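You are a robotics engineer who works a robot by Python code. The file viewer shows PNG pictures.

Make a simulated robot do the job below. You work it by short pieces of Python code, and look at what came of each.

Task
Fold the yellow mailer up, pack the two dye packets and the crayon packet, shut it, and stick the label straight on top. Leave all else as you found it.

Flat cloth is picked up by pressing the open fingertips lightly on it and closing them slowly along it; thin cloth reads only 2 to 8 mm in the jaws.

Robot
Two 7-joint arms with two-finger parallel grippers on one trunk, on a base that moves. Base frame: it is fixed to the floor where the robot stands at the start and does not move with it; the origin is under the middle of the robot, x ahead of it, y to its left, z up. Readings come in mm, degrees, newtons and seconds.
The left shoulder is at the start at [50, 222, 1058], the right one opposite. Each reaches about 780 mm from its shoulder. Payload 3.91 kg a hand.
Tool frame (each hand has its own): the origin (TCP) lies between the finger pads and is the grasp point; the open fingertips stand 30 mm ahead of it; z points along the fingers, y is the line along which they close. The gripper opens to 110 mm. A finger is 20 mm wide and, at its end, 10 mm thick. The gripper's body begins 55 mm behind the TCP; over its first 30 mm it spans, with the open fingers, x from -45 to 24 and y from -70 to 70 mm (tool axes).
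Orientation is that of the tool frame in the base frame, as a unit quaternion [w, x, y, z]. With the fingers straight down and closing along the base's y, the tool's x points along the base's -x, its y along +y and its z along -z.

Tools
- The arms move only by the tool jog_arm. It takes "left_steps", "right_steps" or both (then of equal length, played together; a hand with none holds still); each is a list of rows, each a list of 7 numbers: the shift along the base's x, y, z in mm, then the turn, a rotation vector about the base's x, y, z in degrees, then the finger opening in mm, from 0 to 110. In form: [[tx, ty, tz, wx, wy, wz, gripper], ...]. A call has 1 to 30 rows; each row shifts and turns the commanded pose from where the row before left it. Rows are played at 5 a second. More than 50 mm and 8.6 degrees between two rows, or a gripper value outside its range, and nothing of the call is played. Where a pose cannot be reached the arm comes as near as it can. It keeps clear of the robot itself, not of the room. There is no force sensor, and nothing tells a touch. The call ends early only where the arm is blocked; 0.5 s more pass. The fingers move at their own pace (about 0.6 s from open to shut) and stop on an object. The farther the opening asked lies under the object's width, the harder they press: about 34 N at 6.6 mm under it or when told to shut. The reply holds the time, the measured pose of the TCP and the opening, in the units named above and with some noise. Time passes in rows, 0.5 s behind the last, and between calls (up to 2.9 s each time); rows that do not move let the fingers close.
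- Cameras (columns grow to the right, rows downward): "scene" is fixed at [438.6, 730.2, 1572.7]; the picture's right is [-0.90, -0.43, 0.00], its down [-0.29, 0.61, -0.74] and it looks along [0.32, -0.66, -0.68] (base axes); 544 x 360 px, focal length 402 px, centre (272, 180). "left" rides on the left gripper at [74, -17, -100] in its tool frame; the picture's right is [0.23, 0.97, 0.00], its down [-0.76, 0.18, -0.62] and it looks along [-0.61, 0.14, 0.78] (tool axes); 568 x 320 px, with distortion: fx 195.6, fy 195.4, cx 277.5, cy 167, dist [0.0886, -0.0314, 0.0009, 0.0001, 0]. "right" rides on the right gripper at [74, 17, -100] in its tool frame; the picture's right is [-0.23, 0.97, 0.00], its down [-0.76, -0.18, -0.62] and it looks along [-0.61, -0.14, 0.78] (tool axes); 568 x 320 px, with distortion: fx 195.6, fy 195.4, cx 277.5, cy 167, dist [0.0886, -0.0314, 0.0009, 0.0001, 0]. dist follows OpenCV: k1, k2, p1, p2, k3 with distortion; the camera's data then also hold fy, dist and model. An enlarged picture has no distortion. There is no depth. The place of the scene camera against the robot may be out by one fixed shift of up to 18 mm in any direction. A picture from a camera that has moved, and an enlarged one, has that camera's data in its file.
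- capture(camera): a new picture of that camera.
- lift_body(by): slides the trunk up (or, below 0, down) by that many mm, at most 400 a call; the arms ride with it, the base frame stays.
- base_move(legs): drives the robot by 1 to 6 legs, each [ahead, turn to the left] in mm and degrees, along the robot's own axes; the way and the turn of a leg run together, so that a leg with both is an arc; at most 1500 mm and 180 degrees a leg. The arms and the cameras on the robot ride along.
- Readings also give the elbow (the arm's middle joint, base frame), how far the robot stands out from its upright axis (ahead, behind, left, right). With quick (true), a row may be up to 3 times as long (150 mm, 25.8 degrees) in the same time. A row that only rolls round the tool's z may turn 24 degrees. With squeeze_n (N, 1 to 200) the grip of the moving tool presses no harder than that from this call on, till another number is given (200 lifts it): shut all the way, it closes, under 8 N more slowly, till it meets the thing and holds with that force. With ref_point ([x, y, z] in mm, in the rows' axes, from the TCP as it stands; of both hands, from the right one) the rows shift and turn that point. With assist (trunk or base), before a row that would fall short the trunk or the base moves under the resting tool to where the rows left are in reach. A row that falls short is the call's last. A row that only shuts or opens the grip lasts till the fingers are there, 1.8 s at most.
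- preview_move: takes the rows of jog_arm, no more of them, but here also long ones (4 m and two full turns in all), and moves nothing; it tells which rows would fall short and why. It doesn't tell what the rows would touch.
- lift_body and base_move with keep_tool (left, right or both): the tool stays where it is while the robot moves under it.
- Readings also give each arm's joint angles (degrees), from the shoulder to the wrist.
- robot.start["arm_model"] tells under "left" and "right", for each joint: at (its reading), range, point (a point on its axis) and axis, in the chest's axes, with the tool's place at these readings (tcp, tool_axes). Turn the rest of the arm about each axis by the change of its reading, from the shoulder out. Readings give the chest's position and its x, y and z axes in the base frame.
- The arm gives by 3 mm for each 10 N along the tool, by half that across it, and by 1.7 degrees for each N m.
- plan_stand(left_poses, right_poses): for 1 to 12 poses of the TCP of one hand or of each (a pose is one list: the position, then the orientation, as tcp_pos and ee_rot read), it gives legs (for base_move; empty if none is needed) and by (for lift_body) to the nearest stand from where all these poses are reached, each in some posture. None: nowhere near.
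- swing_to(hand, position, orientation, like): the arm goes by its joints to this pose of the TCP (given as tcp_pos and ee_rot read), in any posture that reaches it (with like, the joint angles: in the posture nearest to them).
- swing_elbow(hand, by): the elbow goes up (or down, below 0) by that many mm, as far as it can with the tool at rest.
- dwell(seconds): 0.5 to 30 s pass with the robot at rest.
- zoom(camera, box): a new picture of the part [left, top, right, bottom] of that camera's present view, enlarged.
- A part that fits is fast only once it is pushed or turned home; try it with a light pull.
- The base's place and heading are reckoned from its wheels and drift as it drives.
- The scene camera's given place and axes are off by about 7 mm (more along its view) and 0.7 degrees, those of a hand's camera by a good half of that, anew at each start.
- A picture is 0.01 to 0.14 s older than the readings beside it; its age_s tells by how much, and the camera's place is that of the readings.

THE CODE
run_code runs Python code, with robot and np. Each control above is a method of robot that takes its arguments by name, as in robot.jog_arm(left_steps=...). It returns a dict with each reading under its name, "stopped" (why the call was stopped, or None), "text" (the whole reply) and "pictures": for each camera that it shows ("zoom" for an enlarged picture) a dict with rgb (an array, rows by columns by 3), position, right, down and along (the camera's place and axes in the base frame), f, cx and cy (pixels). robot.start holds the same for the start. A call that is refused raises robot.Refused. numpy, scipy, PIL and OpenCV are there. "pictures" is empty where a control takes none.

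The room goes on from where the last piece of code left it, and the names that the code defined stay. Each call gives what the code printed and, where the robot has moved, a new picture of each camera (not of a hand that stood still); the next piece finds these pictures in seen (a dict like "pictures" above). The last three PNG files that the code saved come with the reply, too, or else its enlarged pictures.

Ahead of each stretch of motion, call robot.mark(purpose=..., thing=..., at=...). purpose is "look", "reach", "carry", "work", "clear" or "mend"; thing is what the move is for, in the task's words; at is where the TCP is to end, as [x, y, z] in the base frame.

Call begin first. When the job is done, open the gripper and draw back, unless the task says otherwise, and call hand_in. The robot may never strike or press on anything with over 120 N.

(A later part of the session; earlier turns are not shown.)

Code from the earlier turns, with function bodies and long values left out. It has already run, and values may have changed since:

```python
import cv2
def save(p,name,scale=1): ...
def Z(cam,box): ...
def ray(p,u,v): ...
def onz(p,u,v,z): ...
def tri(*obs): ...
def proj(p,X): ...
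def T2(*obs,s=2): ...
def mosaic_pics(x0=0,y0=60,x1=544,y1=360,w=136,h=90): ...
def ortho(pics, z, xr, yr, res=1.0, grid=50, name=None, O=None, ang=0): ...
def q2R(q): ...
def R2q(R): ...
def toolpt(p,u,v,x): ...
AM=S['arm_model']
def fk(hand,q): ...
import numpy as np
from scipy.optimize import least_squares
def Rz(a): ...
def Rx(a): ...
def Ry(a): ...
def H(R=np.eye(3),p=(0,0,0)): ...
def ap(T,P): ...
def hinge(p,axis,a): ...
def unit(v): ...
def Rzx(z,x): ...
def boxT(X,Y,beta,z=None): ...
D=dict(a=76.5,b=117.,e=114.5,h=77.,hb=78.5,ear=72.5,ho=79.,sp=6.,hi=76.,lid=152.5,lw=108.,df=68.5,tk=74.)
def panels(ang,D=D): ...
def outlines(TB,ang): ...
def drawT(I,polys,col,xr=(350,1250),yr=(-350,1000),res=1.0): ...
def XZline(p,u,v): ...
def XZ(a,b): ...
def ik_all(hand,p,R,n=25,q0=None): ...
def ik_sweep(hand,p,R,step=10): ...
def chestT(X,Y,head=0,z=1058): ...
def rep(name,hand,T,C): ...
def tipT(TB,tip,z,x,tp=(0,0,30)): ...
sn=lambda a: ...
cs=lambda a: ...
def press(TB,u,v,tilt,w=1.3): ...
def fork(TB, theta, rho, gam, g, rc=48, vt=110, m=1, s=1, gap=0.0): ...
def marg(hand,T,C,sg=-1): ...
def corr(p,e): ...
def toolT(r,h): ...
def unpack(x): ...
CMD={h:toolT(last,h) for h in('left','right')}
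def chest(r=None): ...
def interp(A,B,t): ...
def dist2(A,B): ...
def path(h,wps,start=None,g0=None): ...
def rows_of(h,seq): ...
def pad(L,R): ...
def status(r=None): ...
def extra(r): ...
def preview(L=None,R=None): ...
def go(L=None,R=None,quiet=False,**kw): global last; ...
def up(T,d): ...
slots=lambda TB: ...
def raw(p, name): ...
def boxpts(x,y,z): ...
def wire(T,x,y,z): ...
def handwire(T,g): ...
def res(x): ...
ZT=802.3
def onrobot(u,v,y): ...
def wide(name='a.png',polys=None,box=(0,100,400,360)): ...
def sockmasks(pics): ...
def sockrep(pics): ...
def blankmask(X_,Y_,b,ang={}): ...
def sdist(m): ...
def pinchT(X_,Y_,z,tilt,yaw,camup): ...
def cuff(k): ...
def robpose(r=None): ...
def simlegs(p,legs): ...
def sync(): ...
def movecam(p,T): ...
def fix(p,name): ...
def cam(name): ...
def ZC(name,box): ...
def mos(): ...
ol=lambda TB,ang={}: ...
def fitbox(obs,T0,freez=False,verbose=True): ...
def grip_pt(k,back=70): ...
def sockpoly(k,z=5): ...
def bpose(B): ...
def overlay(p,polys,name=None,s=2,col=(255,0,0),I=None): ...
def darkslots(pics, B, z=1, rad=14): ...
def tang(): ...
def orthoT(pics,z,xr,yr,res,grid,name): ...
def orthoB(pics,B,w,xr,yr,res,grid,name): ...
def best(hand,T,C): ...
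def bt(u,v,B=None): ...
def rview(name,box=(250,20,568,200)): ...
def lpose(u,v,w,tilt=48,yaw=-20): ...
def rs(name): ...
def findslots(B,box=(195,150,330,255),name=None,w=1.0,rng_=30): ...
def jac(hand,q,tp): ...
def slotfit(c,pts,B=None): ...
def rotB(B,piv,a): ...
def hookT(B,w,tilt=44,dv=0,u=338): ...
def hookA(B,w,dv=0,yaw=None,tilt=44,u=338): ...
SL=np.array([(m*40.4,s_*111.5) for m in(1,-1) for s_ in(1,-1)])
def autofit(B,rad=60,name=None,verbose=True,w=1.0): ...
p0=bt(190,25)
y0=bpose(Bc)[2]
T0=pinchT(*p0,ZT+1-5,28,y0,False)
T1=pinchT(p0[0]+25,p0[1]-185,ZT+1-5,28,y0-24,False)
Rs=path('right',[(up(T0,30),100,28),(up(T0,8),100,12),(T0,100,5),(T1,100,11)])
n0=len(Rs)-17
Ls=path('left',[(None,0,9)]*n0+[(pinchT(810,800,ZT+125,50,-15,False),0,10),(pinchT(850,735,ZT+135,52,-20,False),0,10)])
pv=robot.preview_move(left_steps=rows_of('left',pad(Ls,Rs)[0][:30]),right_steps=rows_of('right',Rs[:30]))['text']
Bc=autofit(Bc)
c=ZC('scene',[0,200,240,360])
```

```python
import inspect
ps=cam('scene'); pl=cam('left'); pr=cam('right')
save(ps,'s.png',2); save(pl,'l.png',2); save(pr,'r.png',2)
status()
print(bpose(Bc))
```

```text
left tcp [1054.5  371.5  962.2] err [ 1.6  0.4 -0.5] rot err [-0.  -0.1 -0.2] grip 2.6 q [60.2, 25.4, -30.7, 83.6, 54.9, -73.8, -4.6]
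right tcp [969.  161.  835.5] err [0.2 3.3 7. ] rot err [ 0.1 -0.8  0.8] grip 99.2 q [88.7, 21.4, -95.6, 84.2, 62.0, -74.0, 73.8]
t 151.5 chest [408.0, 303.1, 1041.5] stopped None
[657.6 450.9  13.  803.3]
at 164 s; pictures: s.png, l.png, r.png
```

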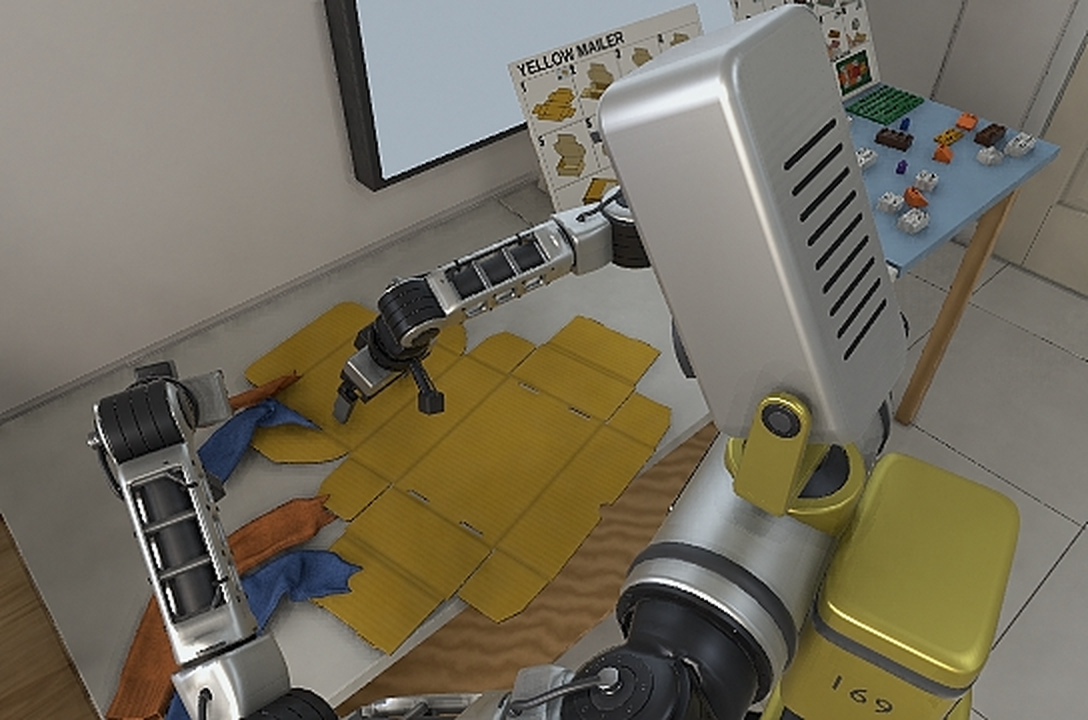

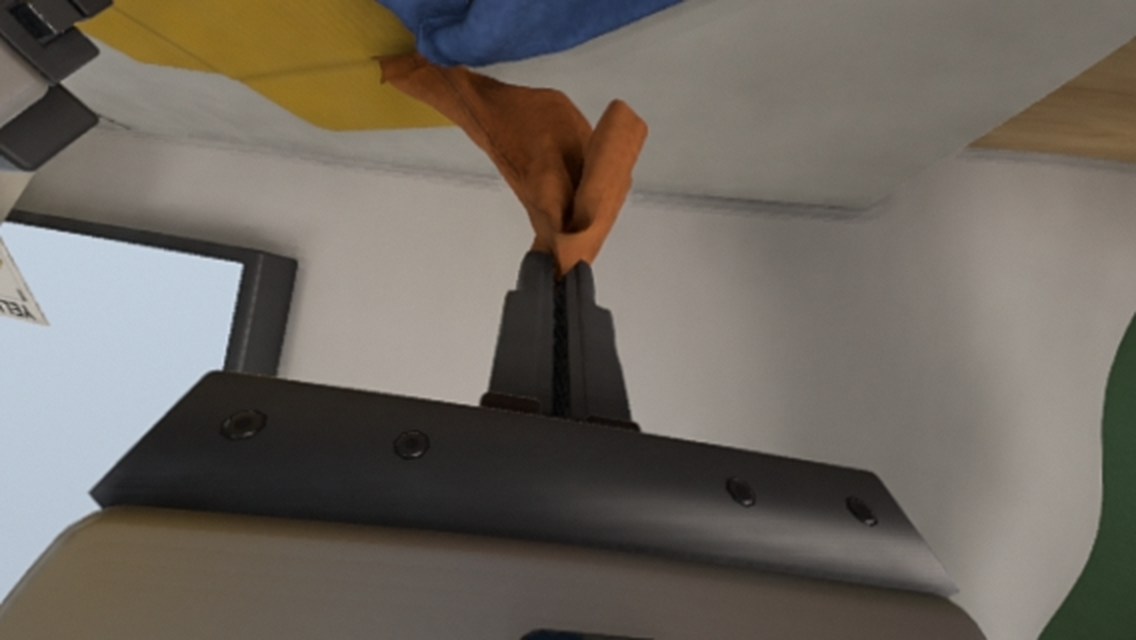

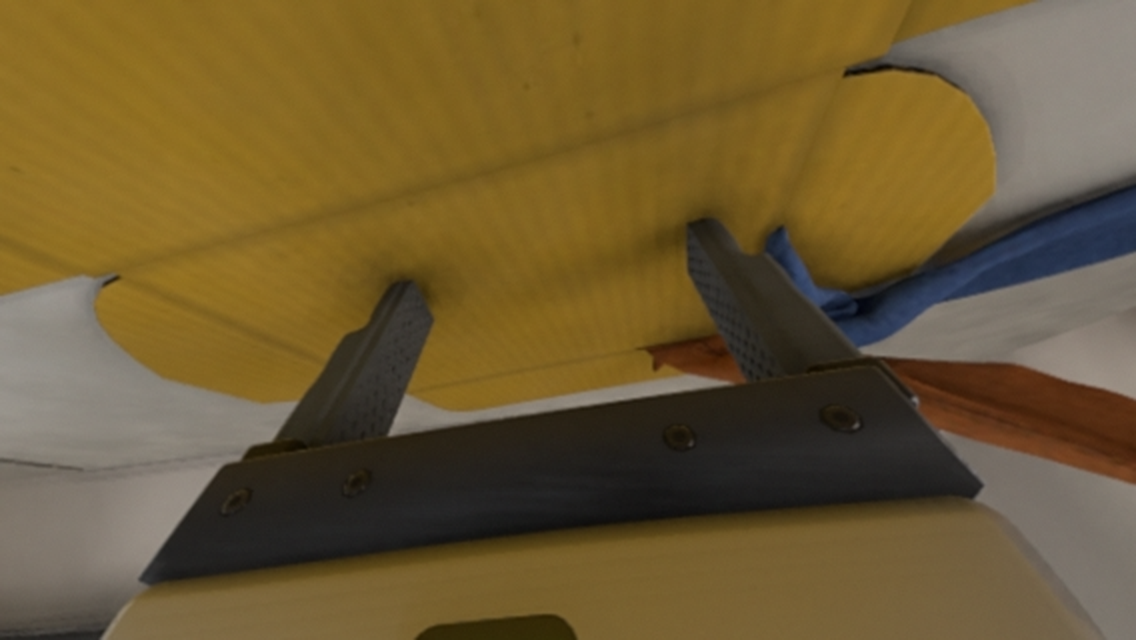

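```python
p=ZC('scene',[110,160,200,240]); save(p,'a.png',2)
p=ZC('scene',[130,230,210,310]); save(p,'b.png',2)
p=ZC('right',[300,100,460,210]); save(p,'c.png',2)
```

```text
at 169 s; pictures: a.png, b.png, c.png
```

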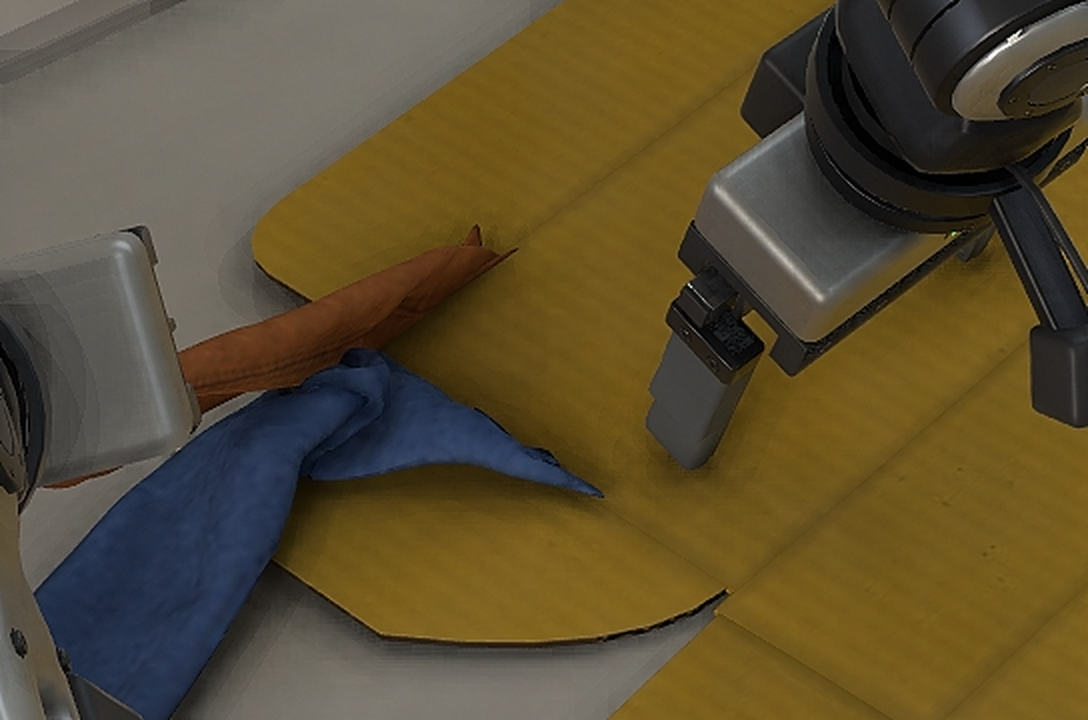

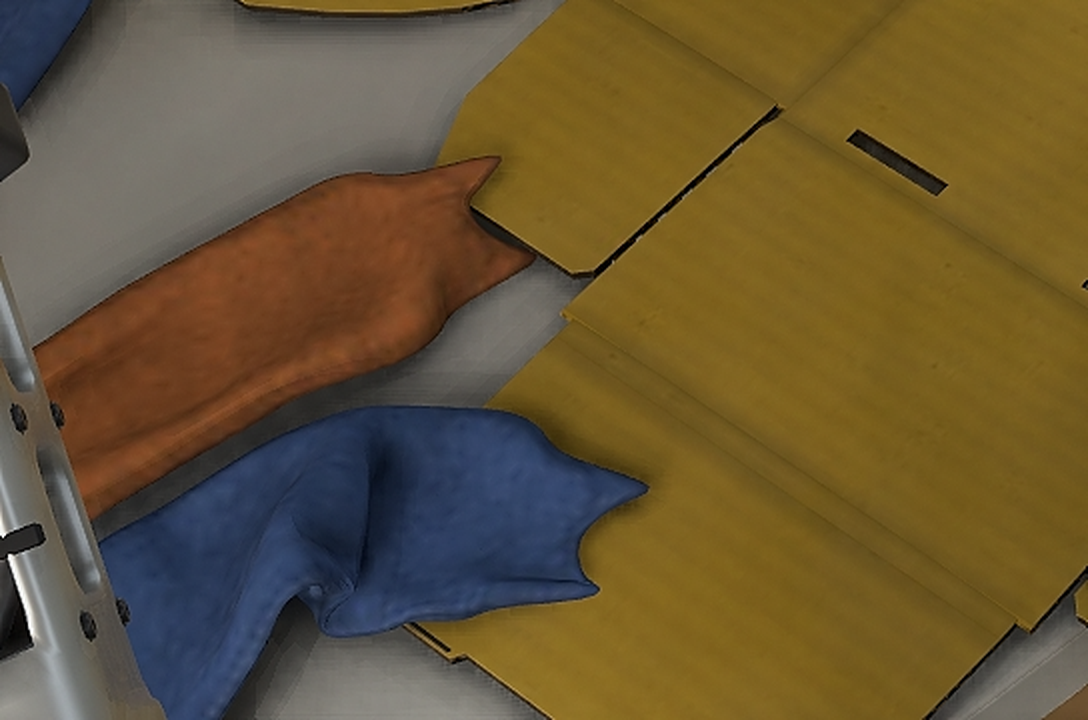

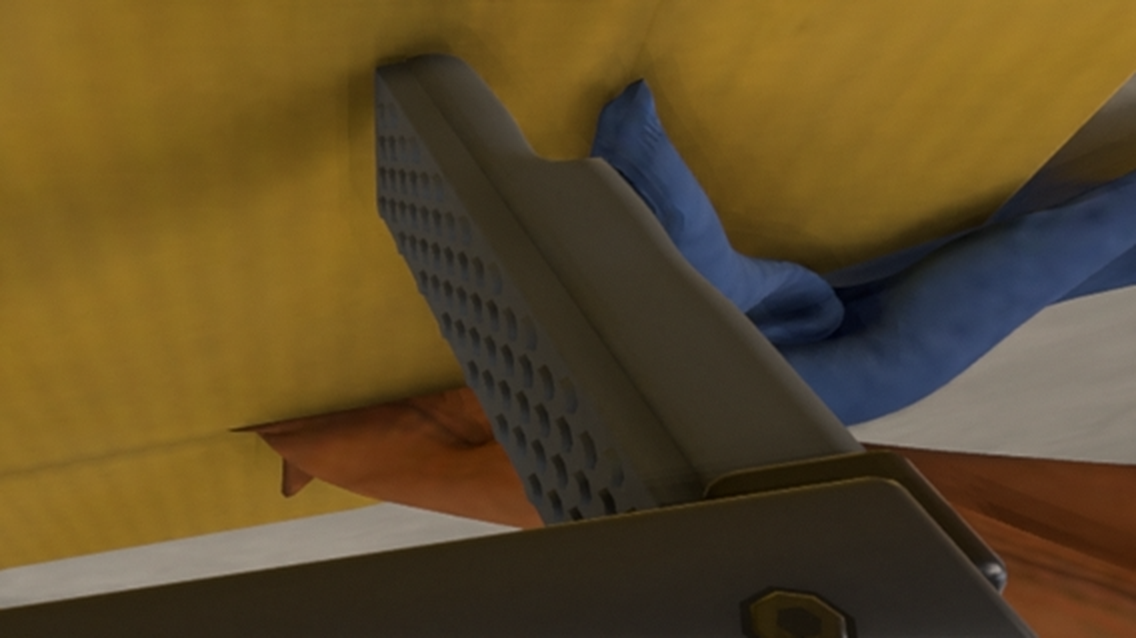

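```python
print(AM['left']['range'],AM['right']['range']); print(D); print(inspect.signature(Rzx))
print(Rzx((0,1,0),(0,0,1)))
C=chest()
def bq(hand,T,C=None,sg=0):
    C=chest() if C is None else C
    Tl=np.linalg.inv(C)@T; o=[k for k in ik_sweep(hand,Tl[:3,3],Tl[:3,:3]) if sg==0 or k[1][5]*sg>0]
    if not o: return None
    b_=max(o,key=lambda k:min(k[0],25)+k[2][2]/100); return int(b_[0]),b_[1].round().astype(int).tolist()
# left arc
def Parc(th,a=140,vv=215): return np.array([77+228*cs(th)-a*sn(th),vv,228*sn(th)+a*cs(th)])
Lb=np.linalg.inv(Bc)@CMD['left']; print('left now',ap(Lb,(0,0,27)),Lb[:3,2],Lb[:3,0])
for th,tilt,yaw in((0,52,-20),(20,55,-25),(45,60,-35),(70,65,-50),(90,70,-62),(100,70,-66)):
    P=Parc(th); print(th,P,bq('left',lpose(*P,tilt,yaw),sg=-1))
for v in(280,360): print('pull',v,bq('left',lpose(77,v,228,70,-62),sg=-1))
print('floor',bq('right',press(Bc,10,0,22),sg=-1))
def flapT(B,thB,fold,yaw=15,rad=45,vt=-100,lid=0):
    T=B@panels({'B':thB,'lid':lid,'tk':fold})['tk'][0]
    z=np.array([-sn(yaw),cs(yaw),0]); return T@H(Rzx(z,(1,0,0)),(305+rad,vt,0))
for thB in(60,75,90):
    print(thB,[bq('right',flapT(Bc,thB,f),sg=-1) for f in(0,40,80,120)])
    print(thB,'+',[bq('right',flapT(Bc,thB,f),sg=1) for f in(0,40,80,120)])
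```

```text
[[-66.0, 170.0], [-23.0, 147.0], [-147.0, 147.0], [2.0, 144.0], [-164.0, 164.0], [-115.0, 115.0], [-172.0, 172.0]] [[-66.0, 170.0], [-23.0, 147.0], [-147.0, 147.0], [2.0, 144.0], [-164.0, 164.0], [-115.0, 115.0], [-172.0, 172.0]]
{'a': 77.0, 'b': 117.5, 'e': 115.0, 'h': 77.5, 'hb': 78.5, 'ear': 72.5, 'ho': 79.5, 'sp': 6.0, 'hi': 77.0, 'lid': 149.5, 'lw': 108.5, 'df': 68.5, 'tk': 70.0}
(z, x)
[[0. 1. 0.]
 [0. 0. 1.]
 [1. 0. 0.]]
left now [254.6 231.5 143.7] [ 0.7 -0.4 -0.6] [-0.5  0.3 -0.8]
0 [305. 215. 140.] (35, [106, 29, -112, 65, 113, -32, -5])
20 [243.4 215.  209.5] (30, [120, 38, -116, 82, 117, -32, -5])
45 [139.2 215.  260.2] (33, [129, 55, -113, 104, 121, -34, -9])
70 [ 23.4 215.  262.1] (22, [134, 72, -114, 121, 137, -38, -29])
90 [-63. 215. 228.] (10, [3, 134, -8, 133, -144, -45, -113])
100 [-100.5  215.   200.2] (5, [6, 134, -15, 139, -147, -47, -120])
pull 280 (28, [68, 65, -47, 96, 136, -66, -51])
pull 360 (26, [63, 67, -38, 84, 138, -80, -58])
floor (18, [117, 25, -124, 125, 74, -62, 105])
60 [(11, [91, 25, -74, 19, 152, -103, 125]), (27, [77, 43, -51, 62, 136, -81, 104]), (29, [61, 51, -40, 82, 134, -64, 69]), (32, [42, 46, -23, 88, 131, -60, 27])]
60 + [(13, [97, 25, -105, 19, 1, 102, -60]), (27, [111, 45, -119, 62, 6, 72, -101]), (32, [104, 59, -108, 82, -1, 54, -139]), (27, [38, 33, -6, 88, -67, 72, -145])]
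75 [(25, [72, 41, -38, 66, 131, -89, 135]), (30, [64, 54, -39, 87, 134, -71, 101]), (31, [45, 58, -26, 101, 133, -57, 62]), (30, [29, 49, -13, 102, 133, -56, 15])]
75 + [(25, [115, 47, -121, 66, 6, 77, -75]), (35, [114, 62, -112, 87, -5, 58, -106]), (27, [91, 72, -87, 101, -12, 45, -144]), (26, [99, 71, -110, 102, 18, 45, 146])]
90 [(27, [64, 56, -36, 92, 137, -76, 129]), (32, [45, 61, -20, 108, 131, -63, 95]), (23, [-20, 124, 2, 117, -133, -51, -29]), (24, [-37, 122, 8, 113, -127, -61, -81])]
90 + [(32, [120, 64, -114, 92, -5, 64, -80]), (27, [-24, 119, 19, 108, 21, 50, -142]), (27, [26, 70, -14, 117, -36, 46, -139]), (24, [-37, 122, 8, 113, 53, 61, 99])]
at 169 s; pictures: none, as the robot has not moved
```

```python
def Parc(th,L=208,r=0):
    t=np.array([-sn(th),0,cs(th)]);er=np.array([cs(th),0,sn(th)])
    return np.array([77,100,0])+228*er+L*unit(145*t+r*er+np.array([0,125,0]))
Rb=np.linalg.inv(Bc)@CMD['right']; print(Rb[:3,3])
robot.mark(purpose='mend',thing='hold the mailer floor while freeing the far orange sock',at=press(Bc,10,5,22,-5)[:3,3].tolist())
Rr=path('right',[(up(CMD['right'],22),None,25),(press(Bc,22,5,22,16),None,48),(press(Bc,10,5,22,3),None,20),(press(Bc,10,5,22,-6),None,10)])
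Lw=[(lpose(*Parc(th,r=r),tilt,yaw),0,28) for th,r,tilt,yaw in((8,0,54,-22),(20,5,56,-26),(32,10,58,-30),(45,20,60,-35))]
Ll=[(CMD['left'],0)]*len(Rr)+path('left',Lw)
preview(Ll,Rr)
r=go(Ll,Rr)
ps=cam('scene'); overlay(ps,ol(Bc,{'B':45}),'s.png'); save(cam('left'),'l.png',2); save(cam('right'),'r.png',2)
```

```text
[188.3  18.8  26.2]
preview 17 rows: every row is in reach
>> left joints allow a turn about the tool's z of: [170.0, -190.0]
>> right joints allow a turn about the tool's z of: [90.0, -280.0]
left tcp [ 948.3  395.8 1110.9] err [ 0.9 -0.3 -1.4] rot err [-0.  -0.1 -0.1] grip 2.6 q [67.7, 32.0, -18.2, 99.3, 75.9, -89.1, -4.3]
right tcp [788.8 173.4 834.1] err [0.2 0.2 6.2] rot err [ 0.  -0.1  0.1] grip 99.6 q [89.8, 32.8, -96.7, 124.6, 63.8, -86.6, 96.3]
t 173.1 chest [407.9, 302.5, 1042.4] stopped None
at 174 s; pictures: scene, right, left, s.png, l.png, r.png
```

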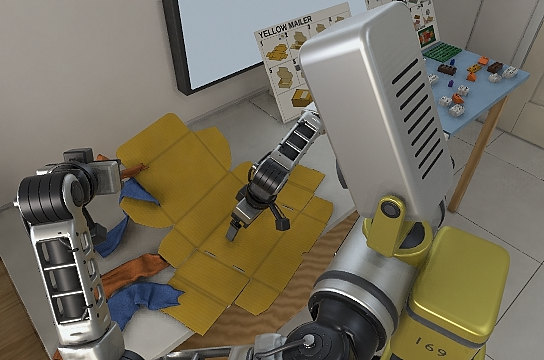

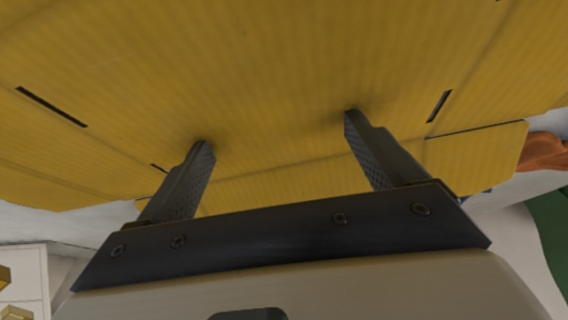

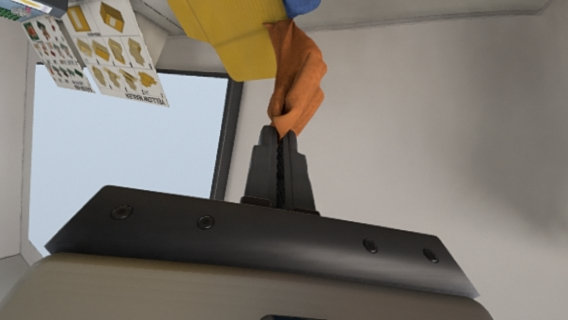

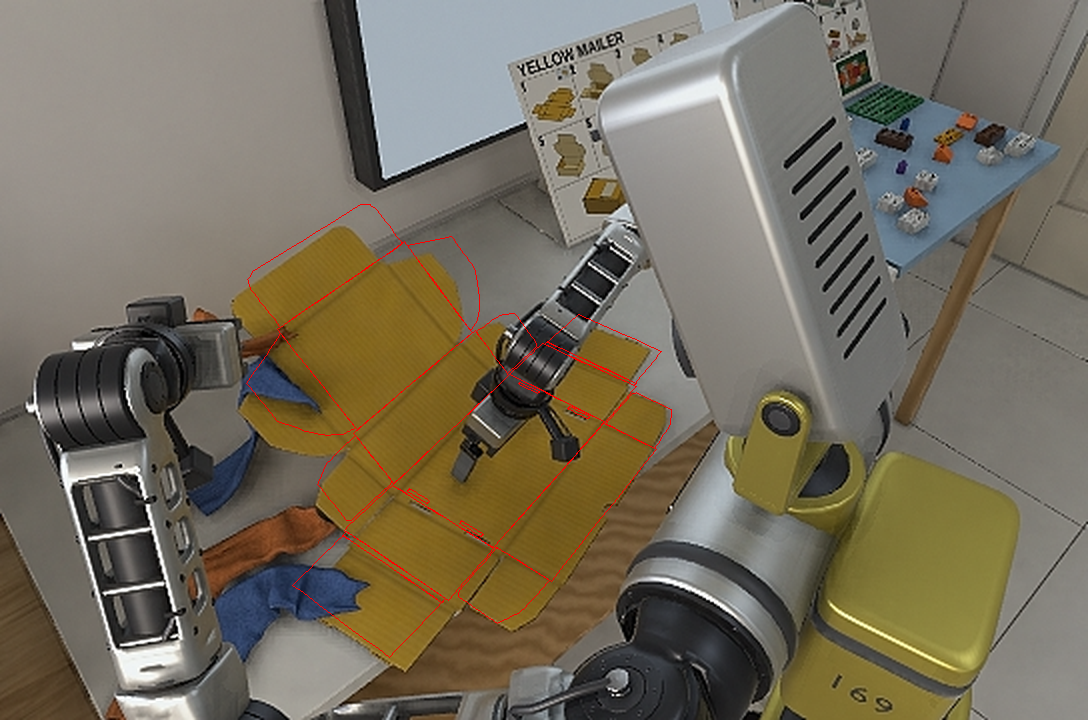

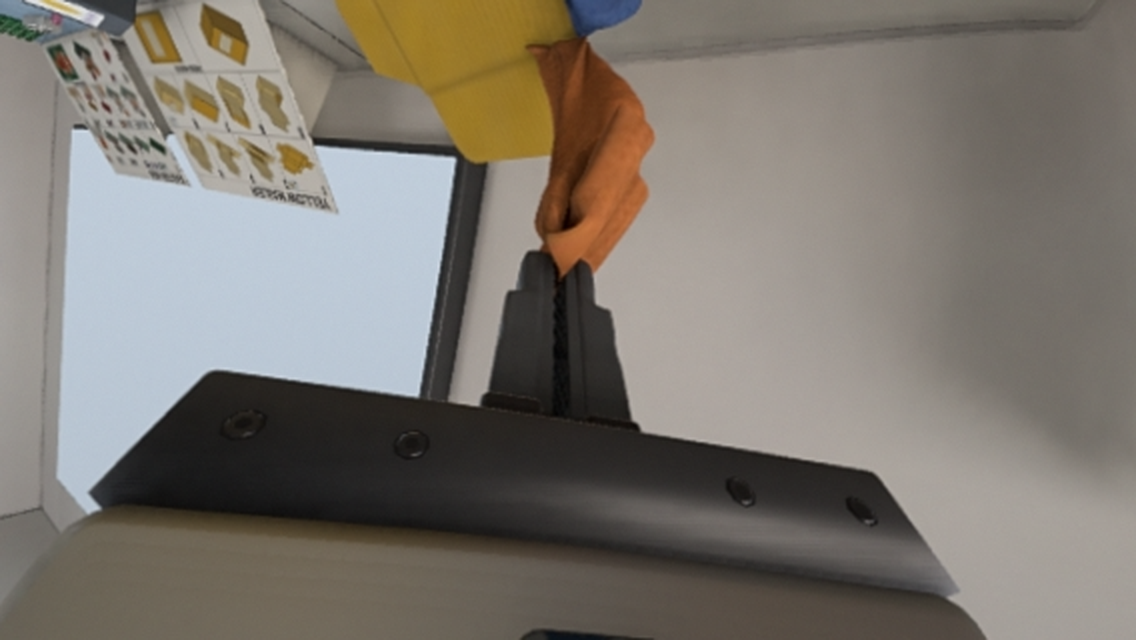

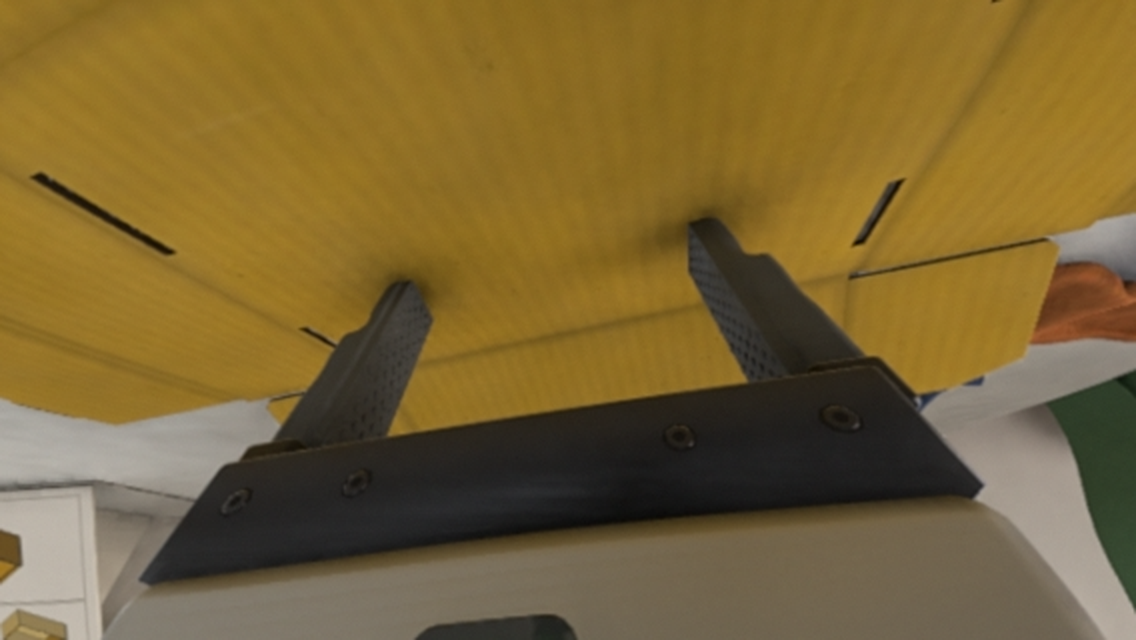

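```python
Bc=autofit(Bc)
p1=ZC('scene',[100,95,270,270]); overlay(p1,ol(Bc,{'B':25,'lid':25}),'a.png')
print(p1['rgb'].shape)
```

```text
box [649.7 458.1  17.1 803.3] moved [-6.1  8.8  4.1] n 3 res 0.4
(360, 544, 3)
at 178 s; pictures: a.png
```

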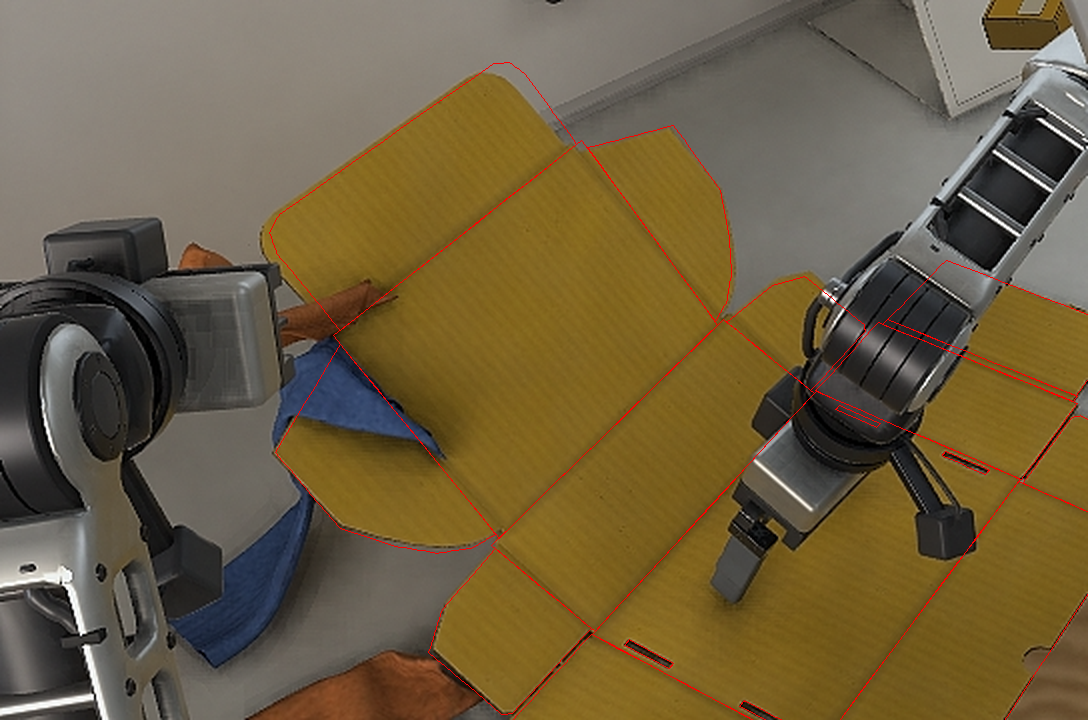

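```python
def anch(ang,uv=(305,100),pn='lid'): return ap(panels(ang)[pn][0],(*uv,0))
Lb=np.linalg.inv(Bc)@CMD['left']; Pn=ap(Lb,(10,0,30)); print(Pn,anch({'B':25,'lid':25}),np.linalg.norm(Pn-anch({'B':25,'lid':25})))
Ls=np.linalg.norm(Pn-anch({'B':25,'lid':25}))
def Ppull(B,lid,lead,fv=0.62,L=None):
    a=B+lid+lead; k=np.sqrt(1-fv*fv); return anch({'B':B,'lid':lid})+(L or Ls)*np.array([k*cs(a),fv,k*sn(a)])
W=[(40,25,52,64,-40),(55,24,45,68,-48),(68,24,42,72,-56),(80,24,40,74,-62)]
for B_,l_,lead,tilt,yaw in W:
    P=Ppull(B_,l_,lead); print(P,bq('left',lpose(*P,tilt,yaw),sg=-1))
Ll=path('left',[(lpose(*Ppull(*w[:3]),*w[3:]),0,25) for w in W]); preview(Ll)
```

```text
[164.4 215.1 286.3] [244.2 100.  147.7] 197.08976500000756
[130.1 222.2 323.7] (31, [132, 61, -107, 102, 133, -44, -20])
[ 64.1 222.2 339.3] (27, [125, 70, -93, 110, 136, -49, -23])
[ -6.2 222.2 333.4] (23, [96, 78, -59, 121, 139, -53, -25])
[-70.6 222.2 313.3] (11, [23, 131, -10, 131, -152, -52, -91])
preview 11 rows: every row is in reach
at 181 s; pictures: scene
```

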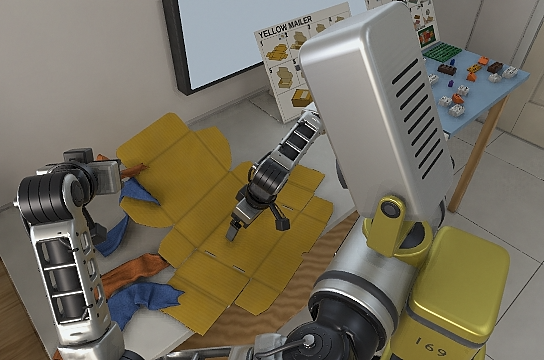

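```python
robot.mark(purpose='mend',thing='raise the back wall by the caught sock',at=lpose(*Ppull(*W[2][:3]),*W[2][3:])[:3,3].tolist())
Ll=path('left',[(lpose(*Ppull(*w[:3]),*w[3:]),0,25) for w in W[:3]])
r=go(Ll)
Bc=autofit(Bc)
p1=ZC('scene',[90,80,290,280]); overlay(p1,ol(Bc,{'B':68,'lid':24,'tk':10}),'a.png'); save(cam('left'),'l.png',2); save(cam('right'),'r.png',2)
```

```text
>> left joints allow a turn about the tool's z of: [170.0, -190.0]
left tcp [ 784.5  423.7 1153.3] err [ 0.1 -2.3 -0.2] rot err [-0.3 -0.2  0.1] grip 2.6 q [58.4, 35.4, 4.3, 120.5, 104.2, -93.3, 0.7]
right tcp [788.8 173.5 834.1] err [0.2 0.3 6.2] rot err [ 0.  -0.1  0.1] grip 99.6 q [90.0, 32.8, -96.5, 124.7, 64.1, -86.8, 96.3]
t 183.3 chest [408.4, 302.1, 1039.2] stopped None
box [649.6 458.2  17.  803.3] moved [-0.1  0.1 -0.1] n 3 res 0.4
at 184 s; pictures: scene, left, a.png, l.png, r.png
```

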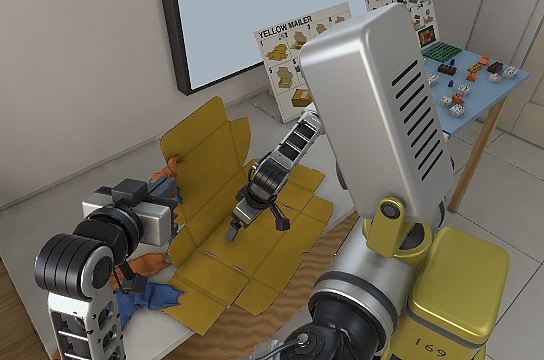

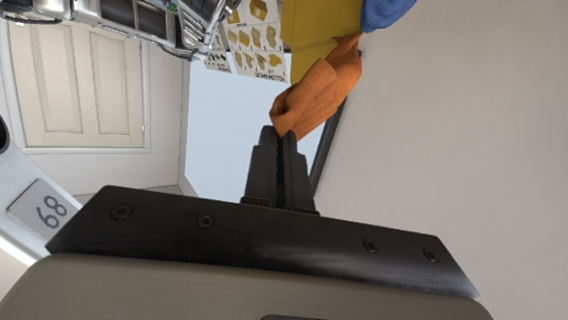

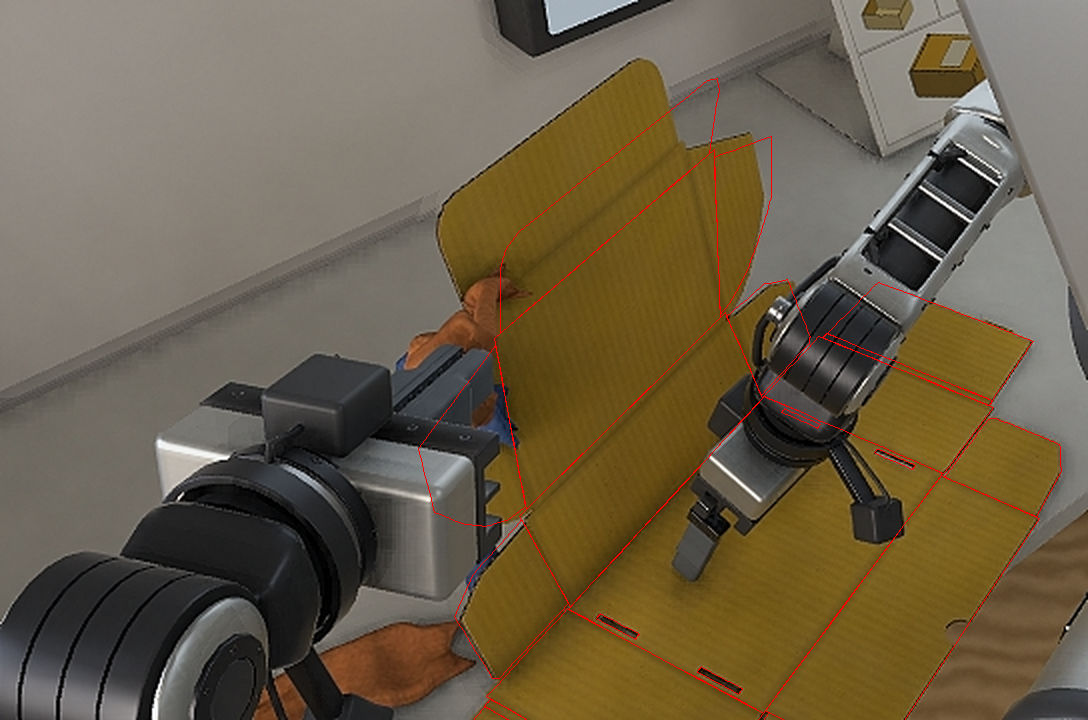

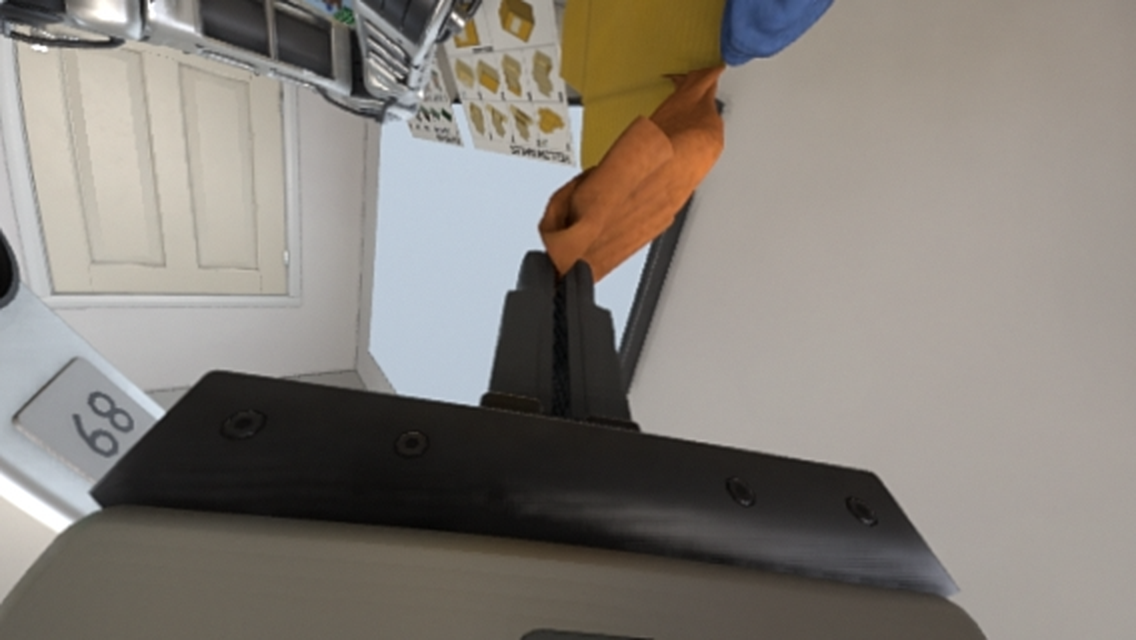

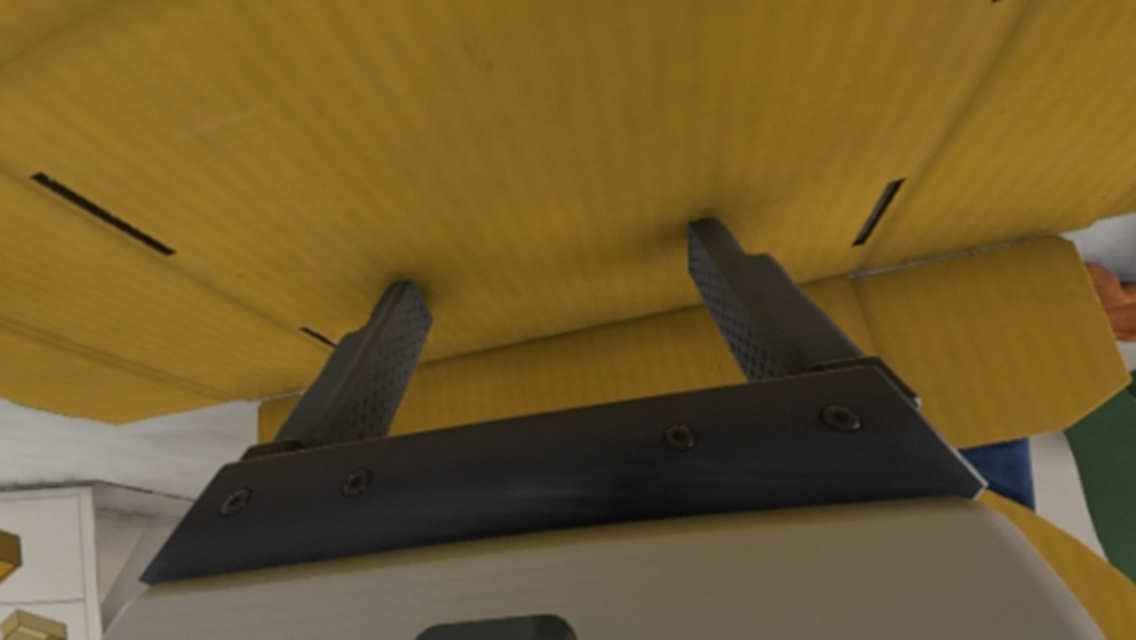

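```python
from scipy import ndimage as ndi
def ymask(p):
    g=cv2.cvtColor(p['rgb'].astype(np.uint8),cv2.COLOR_RGB2HSV).astype(int)
    return ((g[...,0]>17)&(g[...,0]<33)&(g[...,1]>130)&(g[...,2]>45))
def sdf(p):
    m=ndi.binary_closing(ymask(p),iterations=1); return ndi.distance_transform_edt(~m)-ndi.distance_transform_edt(m)+np.where(m,.5,-.5)
def edgepts(pn,idx,n=6):
    P=panels({})[pn][1]; return np.concatenate([np.linspace(P[i],P[(i+1)%len(P)],n+2)[1:-1] for i in idx])
def fitang(pics,B,ang,free,edges,verbose=True):
    S=[sdf(p) for p in pics]; E=[(pn,edgepts(pn,idx)) for pn,idx in edges]
    def f(x):
        a=dict(ang); a.update({k:v for k,v in zip(free,x) if k not in('du','dv','db')}); d=dict(zip(free,x))
        Bn=B@H(Rz(d.get('db',0)),(d.get('du',0),d.get('dv',0),0)); Pn=panels(a); X=np.concatenate([ap(Bn@Pn[pn][0],Q) for pn,Q in E]); out=[]
        for p,s_ in zip(pics,S):
            uv=proj(p,X); out.append(ndi.map_coordinates(s_,[uv[:,1]-.5,uv[:,0]-.5],order=1,mode='constant',cval=0))
        return np.concatenate(out)
    x=[ang.get(k,0.) for k in free]
    for fs in(8,3,1): s_=least_squares(f,x,loss='cauchy',f_scale=fs,diff_step=None,x_scale=1.0); x=s_.x
    a=dict(ang); d=dict(zip(free,x)); a.update({k:round(float(v),1) for k,v in d.items() if k not in('du','dv','db')})
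    if verbose: print({k:round(float(v),1) for k,v in d.items()},'med res',np.median(np.abs(s_.fun)).round(2))
    return a,B@H(Rz(d.get('db',0)),(d.get('du',0),d.get('dv',0),0))
LIDE=[('tk',[1,2,3,4,5,6,7]),('dR',[3,4,5])]
A,_=fitang([p1],Bc,{'B':64,'lid':15,'tk':5},['B','lid','tk'],LIDE+[('eBL',[1,2,3,4])])
overlay(p1,ol(Bc,A),'a.png')
save(ZC('scene',[130,225,210,305]),'b.png',2)
```

```text
{'B': 72.6, 'lid': 8.3, 'tk': -3.5} med res 0.62
at 184 s; pictures: a.png, b.png
```

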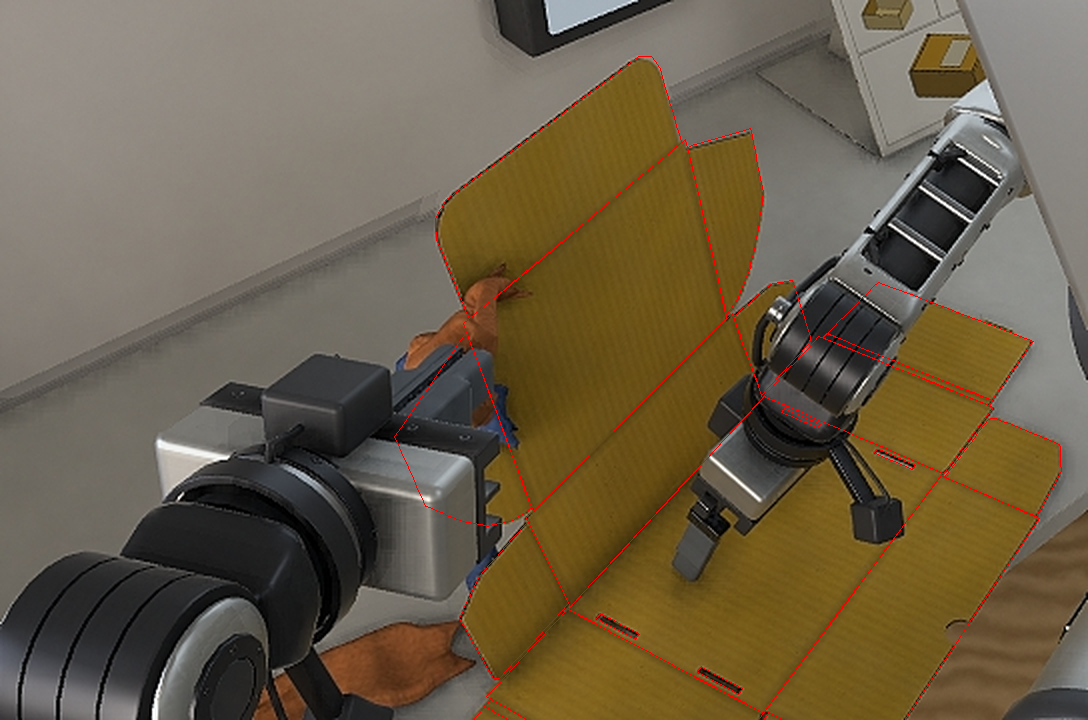

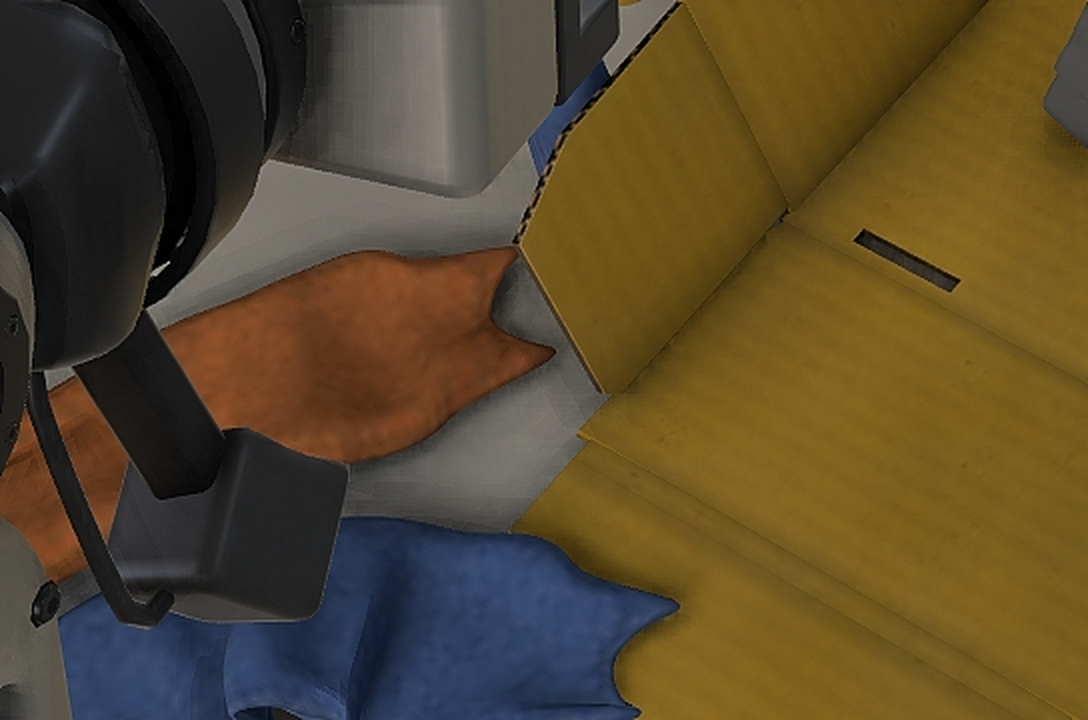

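```python
save(ZC('left',[290,0,430,80]),'a.png',2)
save(ZC('scene',[150,145,200,215]),'b.png',2)
```

```text
at 184 s; pictures: a.png, b.png
```

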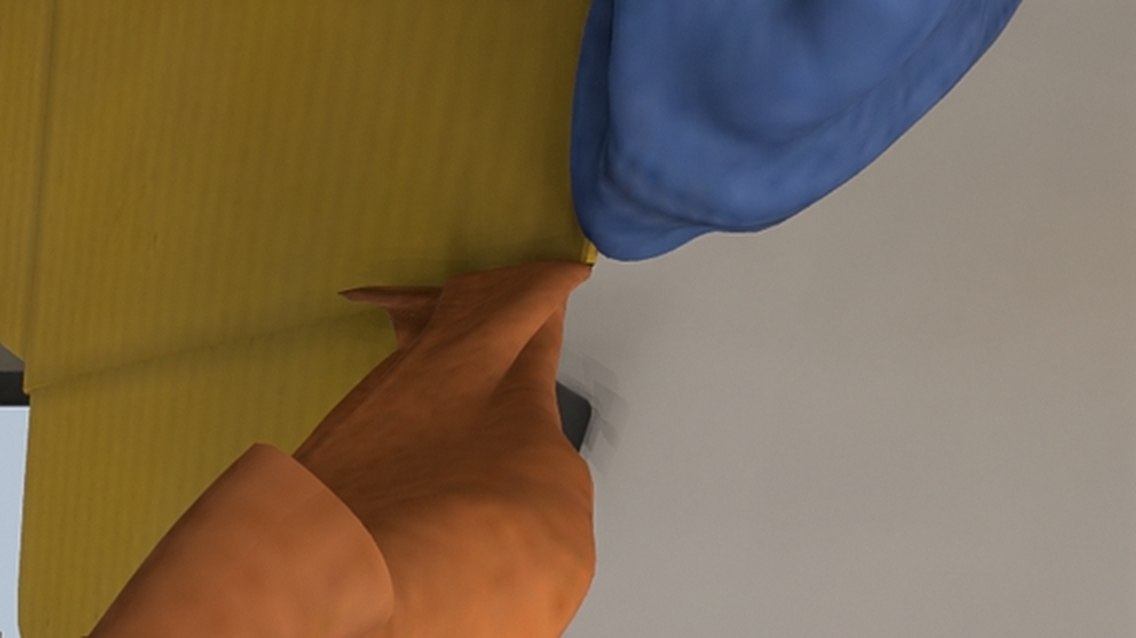

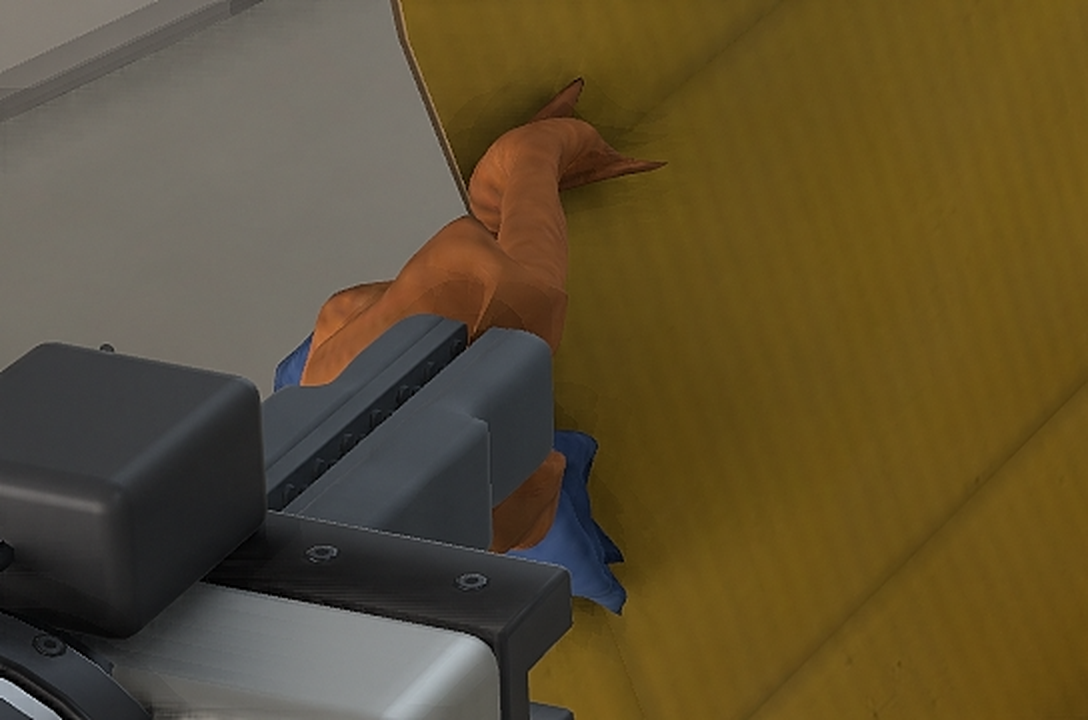

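```python
T1=lpose(90,265,280,72,-60); print(bq('left',T1,sg=-1))
robot.mark(purpose='mend',thing='line the caught sock up with the tuck-flap crease',at=T1[:3,3].tolist())
r=go(path('left',[(T1,0,25)]))
p1=ZC('scene',[90,80,290,280])
A,_=fitang([p1],Bc,{'B':58,'lid':3,'tk':0},['B','lid','tk'],LIDE+[('eBL',[1,2,3,4])])
overlay(p1,ol(Bc,A),'a.png'); save(cam('left'),'l.png',2)
```

```text
(25, [76, 67, -49, 98, 138, -65, -45])
>> left joints allow a turn about the tool's z of: [140.0, -210.0]
left tcp [ 889.2  457.6 1100.3] err [ 3.1 -2.5  0.2] rot err [ 0.  -0.  -0.4] grip 2.6 q [54.4, 33.3, 2.2, 97.4, 102.6, -97.4, -26.9]
right tcp [788.8 173.5 834.1] err [0.2 0.3 6.2] rot err [ 0.  -0.1  0.1] grip 99.6 q [90.0, 32.8, -96.5, 124.7, 64.1, -86.7, 96.3]
t 185.6 chest [408.3, 302.1, 1039.2] stopped None
{'B': 60.2, 'lid': 4.3, 'tk': -2.4} med res 0.58
at 187 s; pictures: scene, left, a.png, l.png
```

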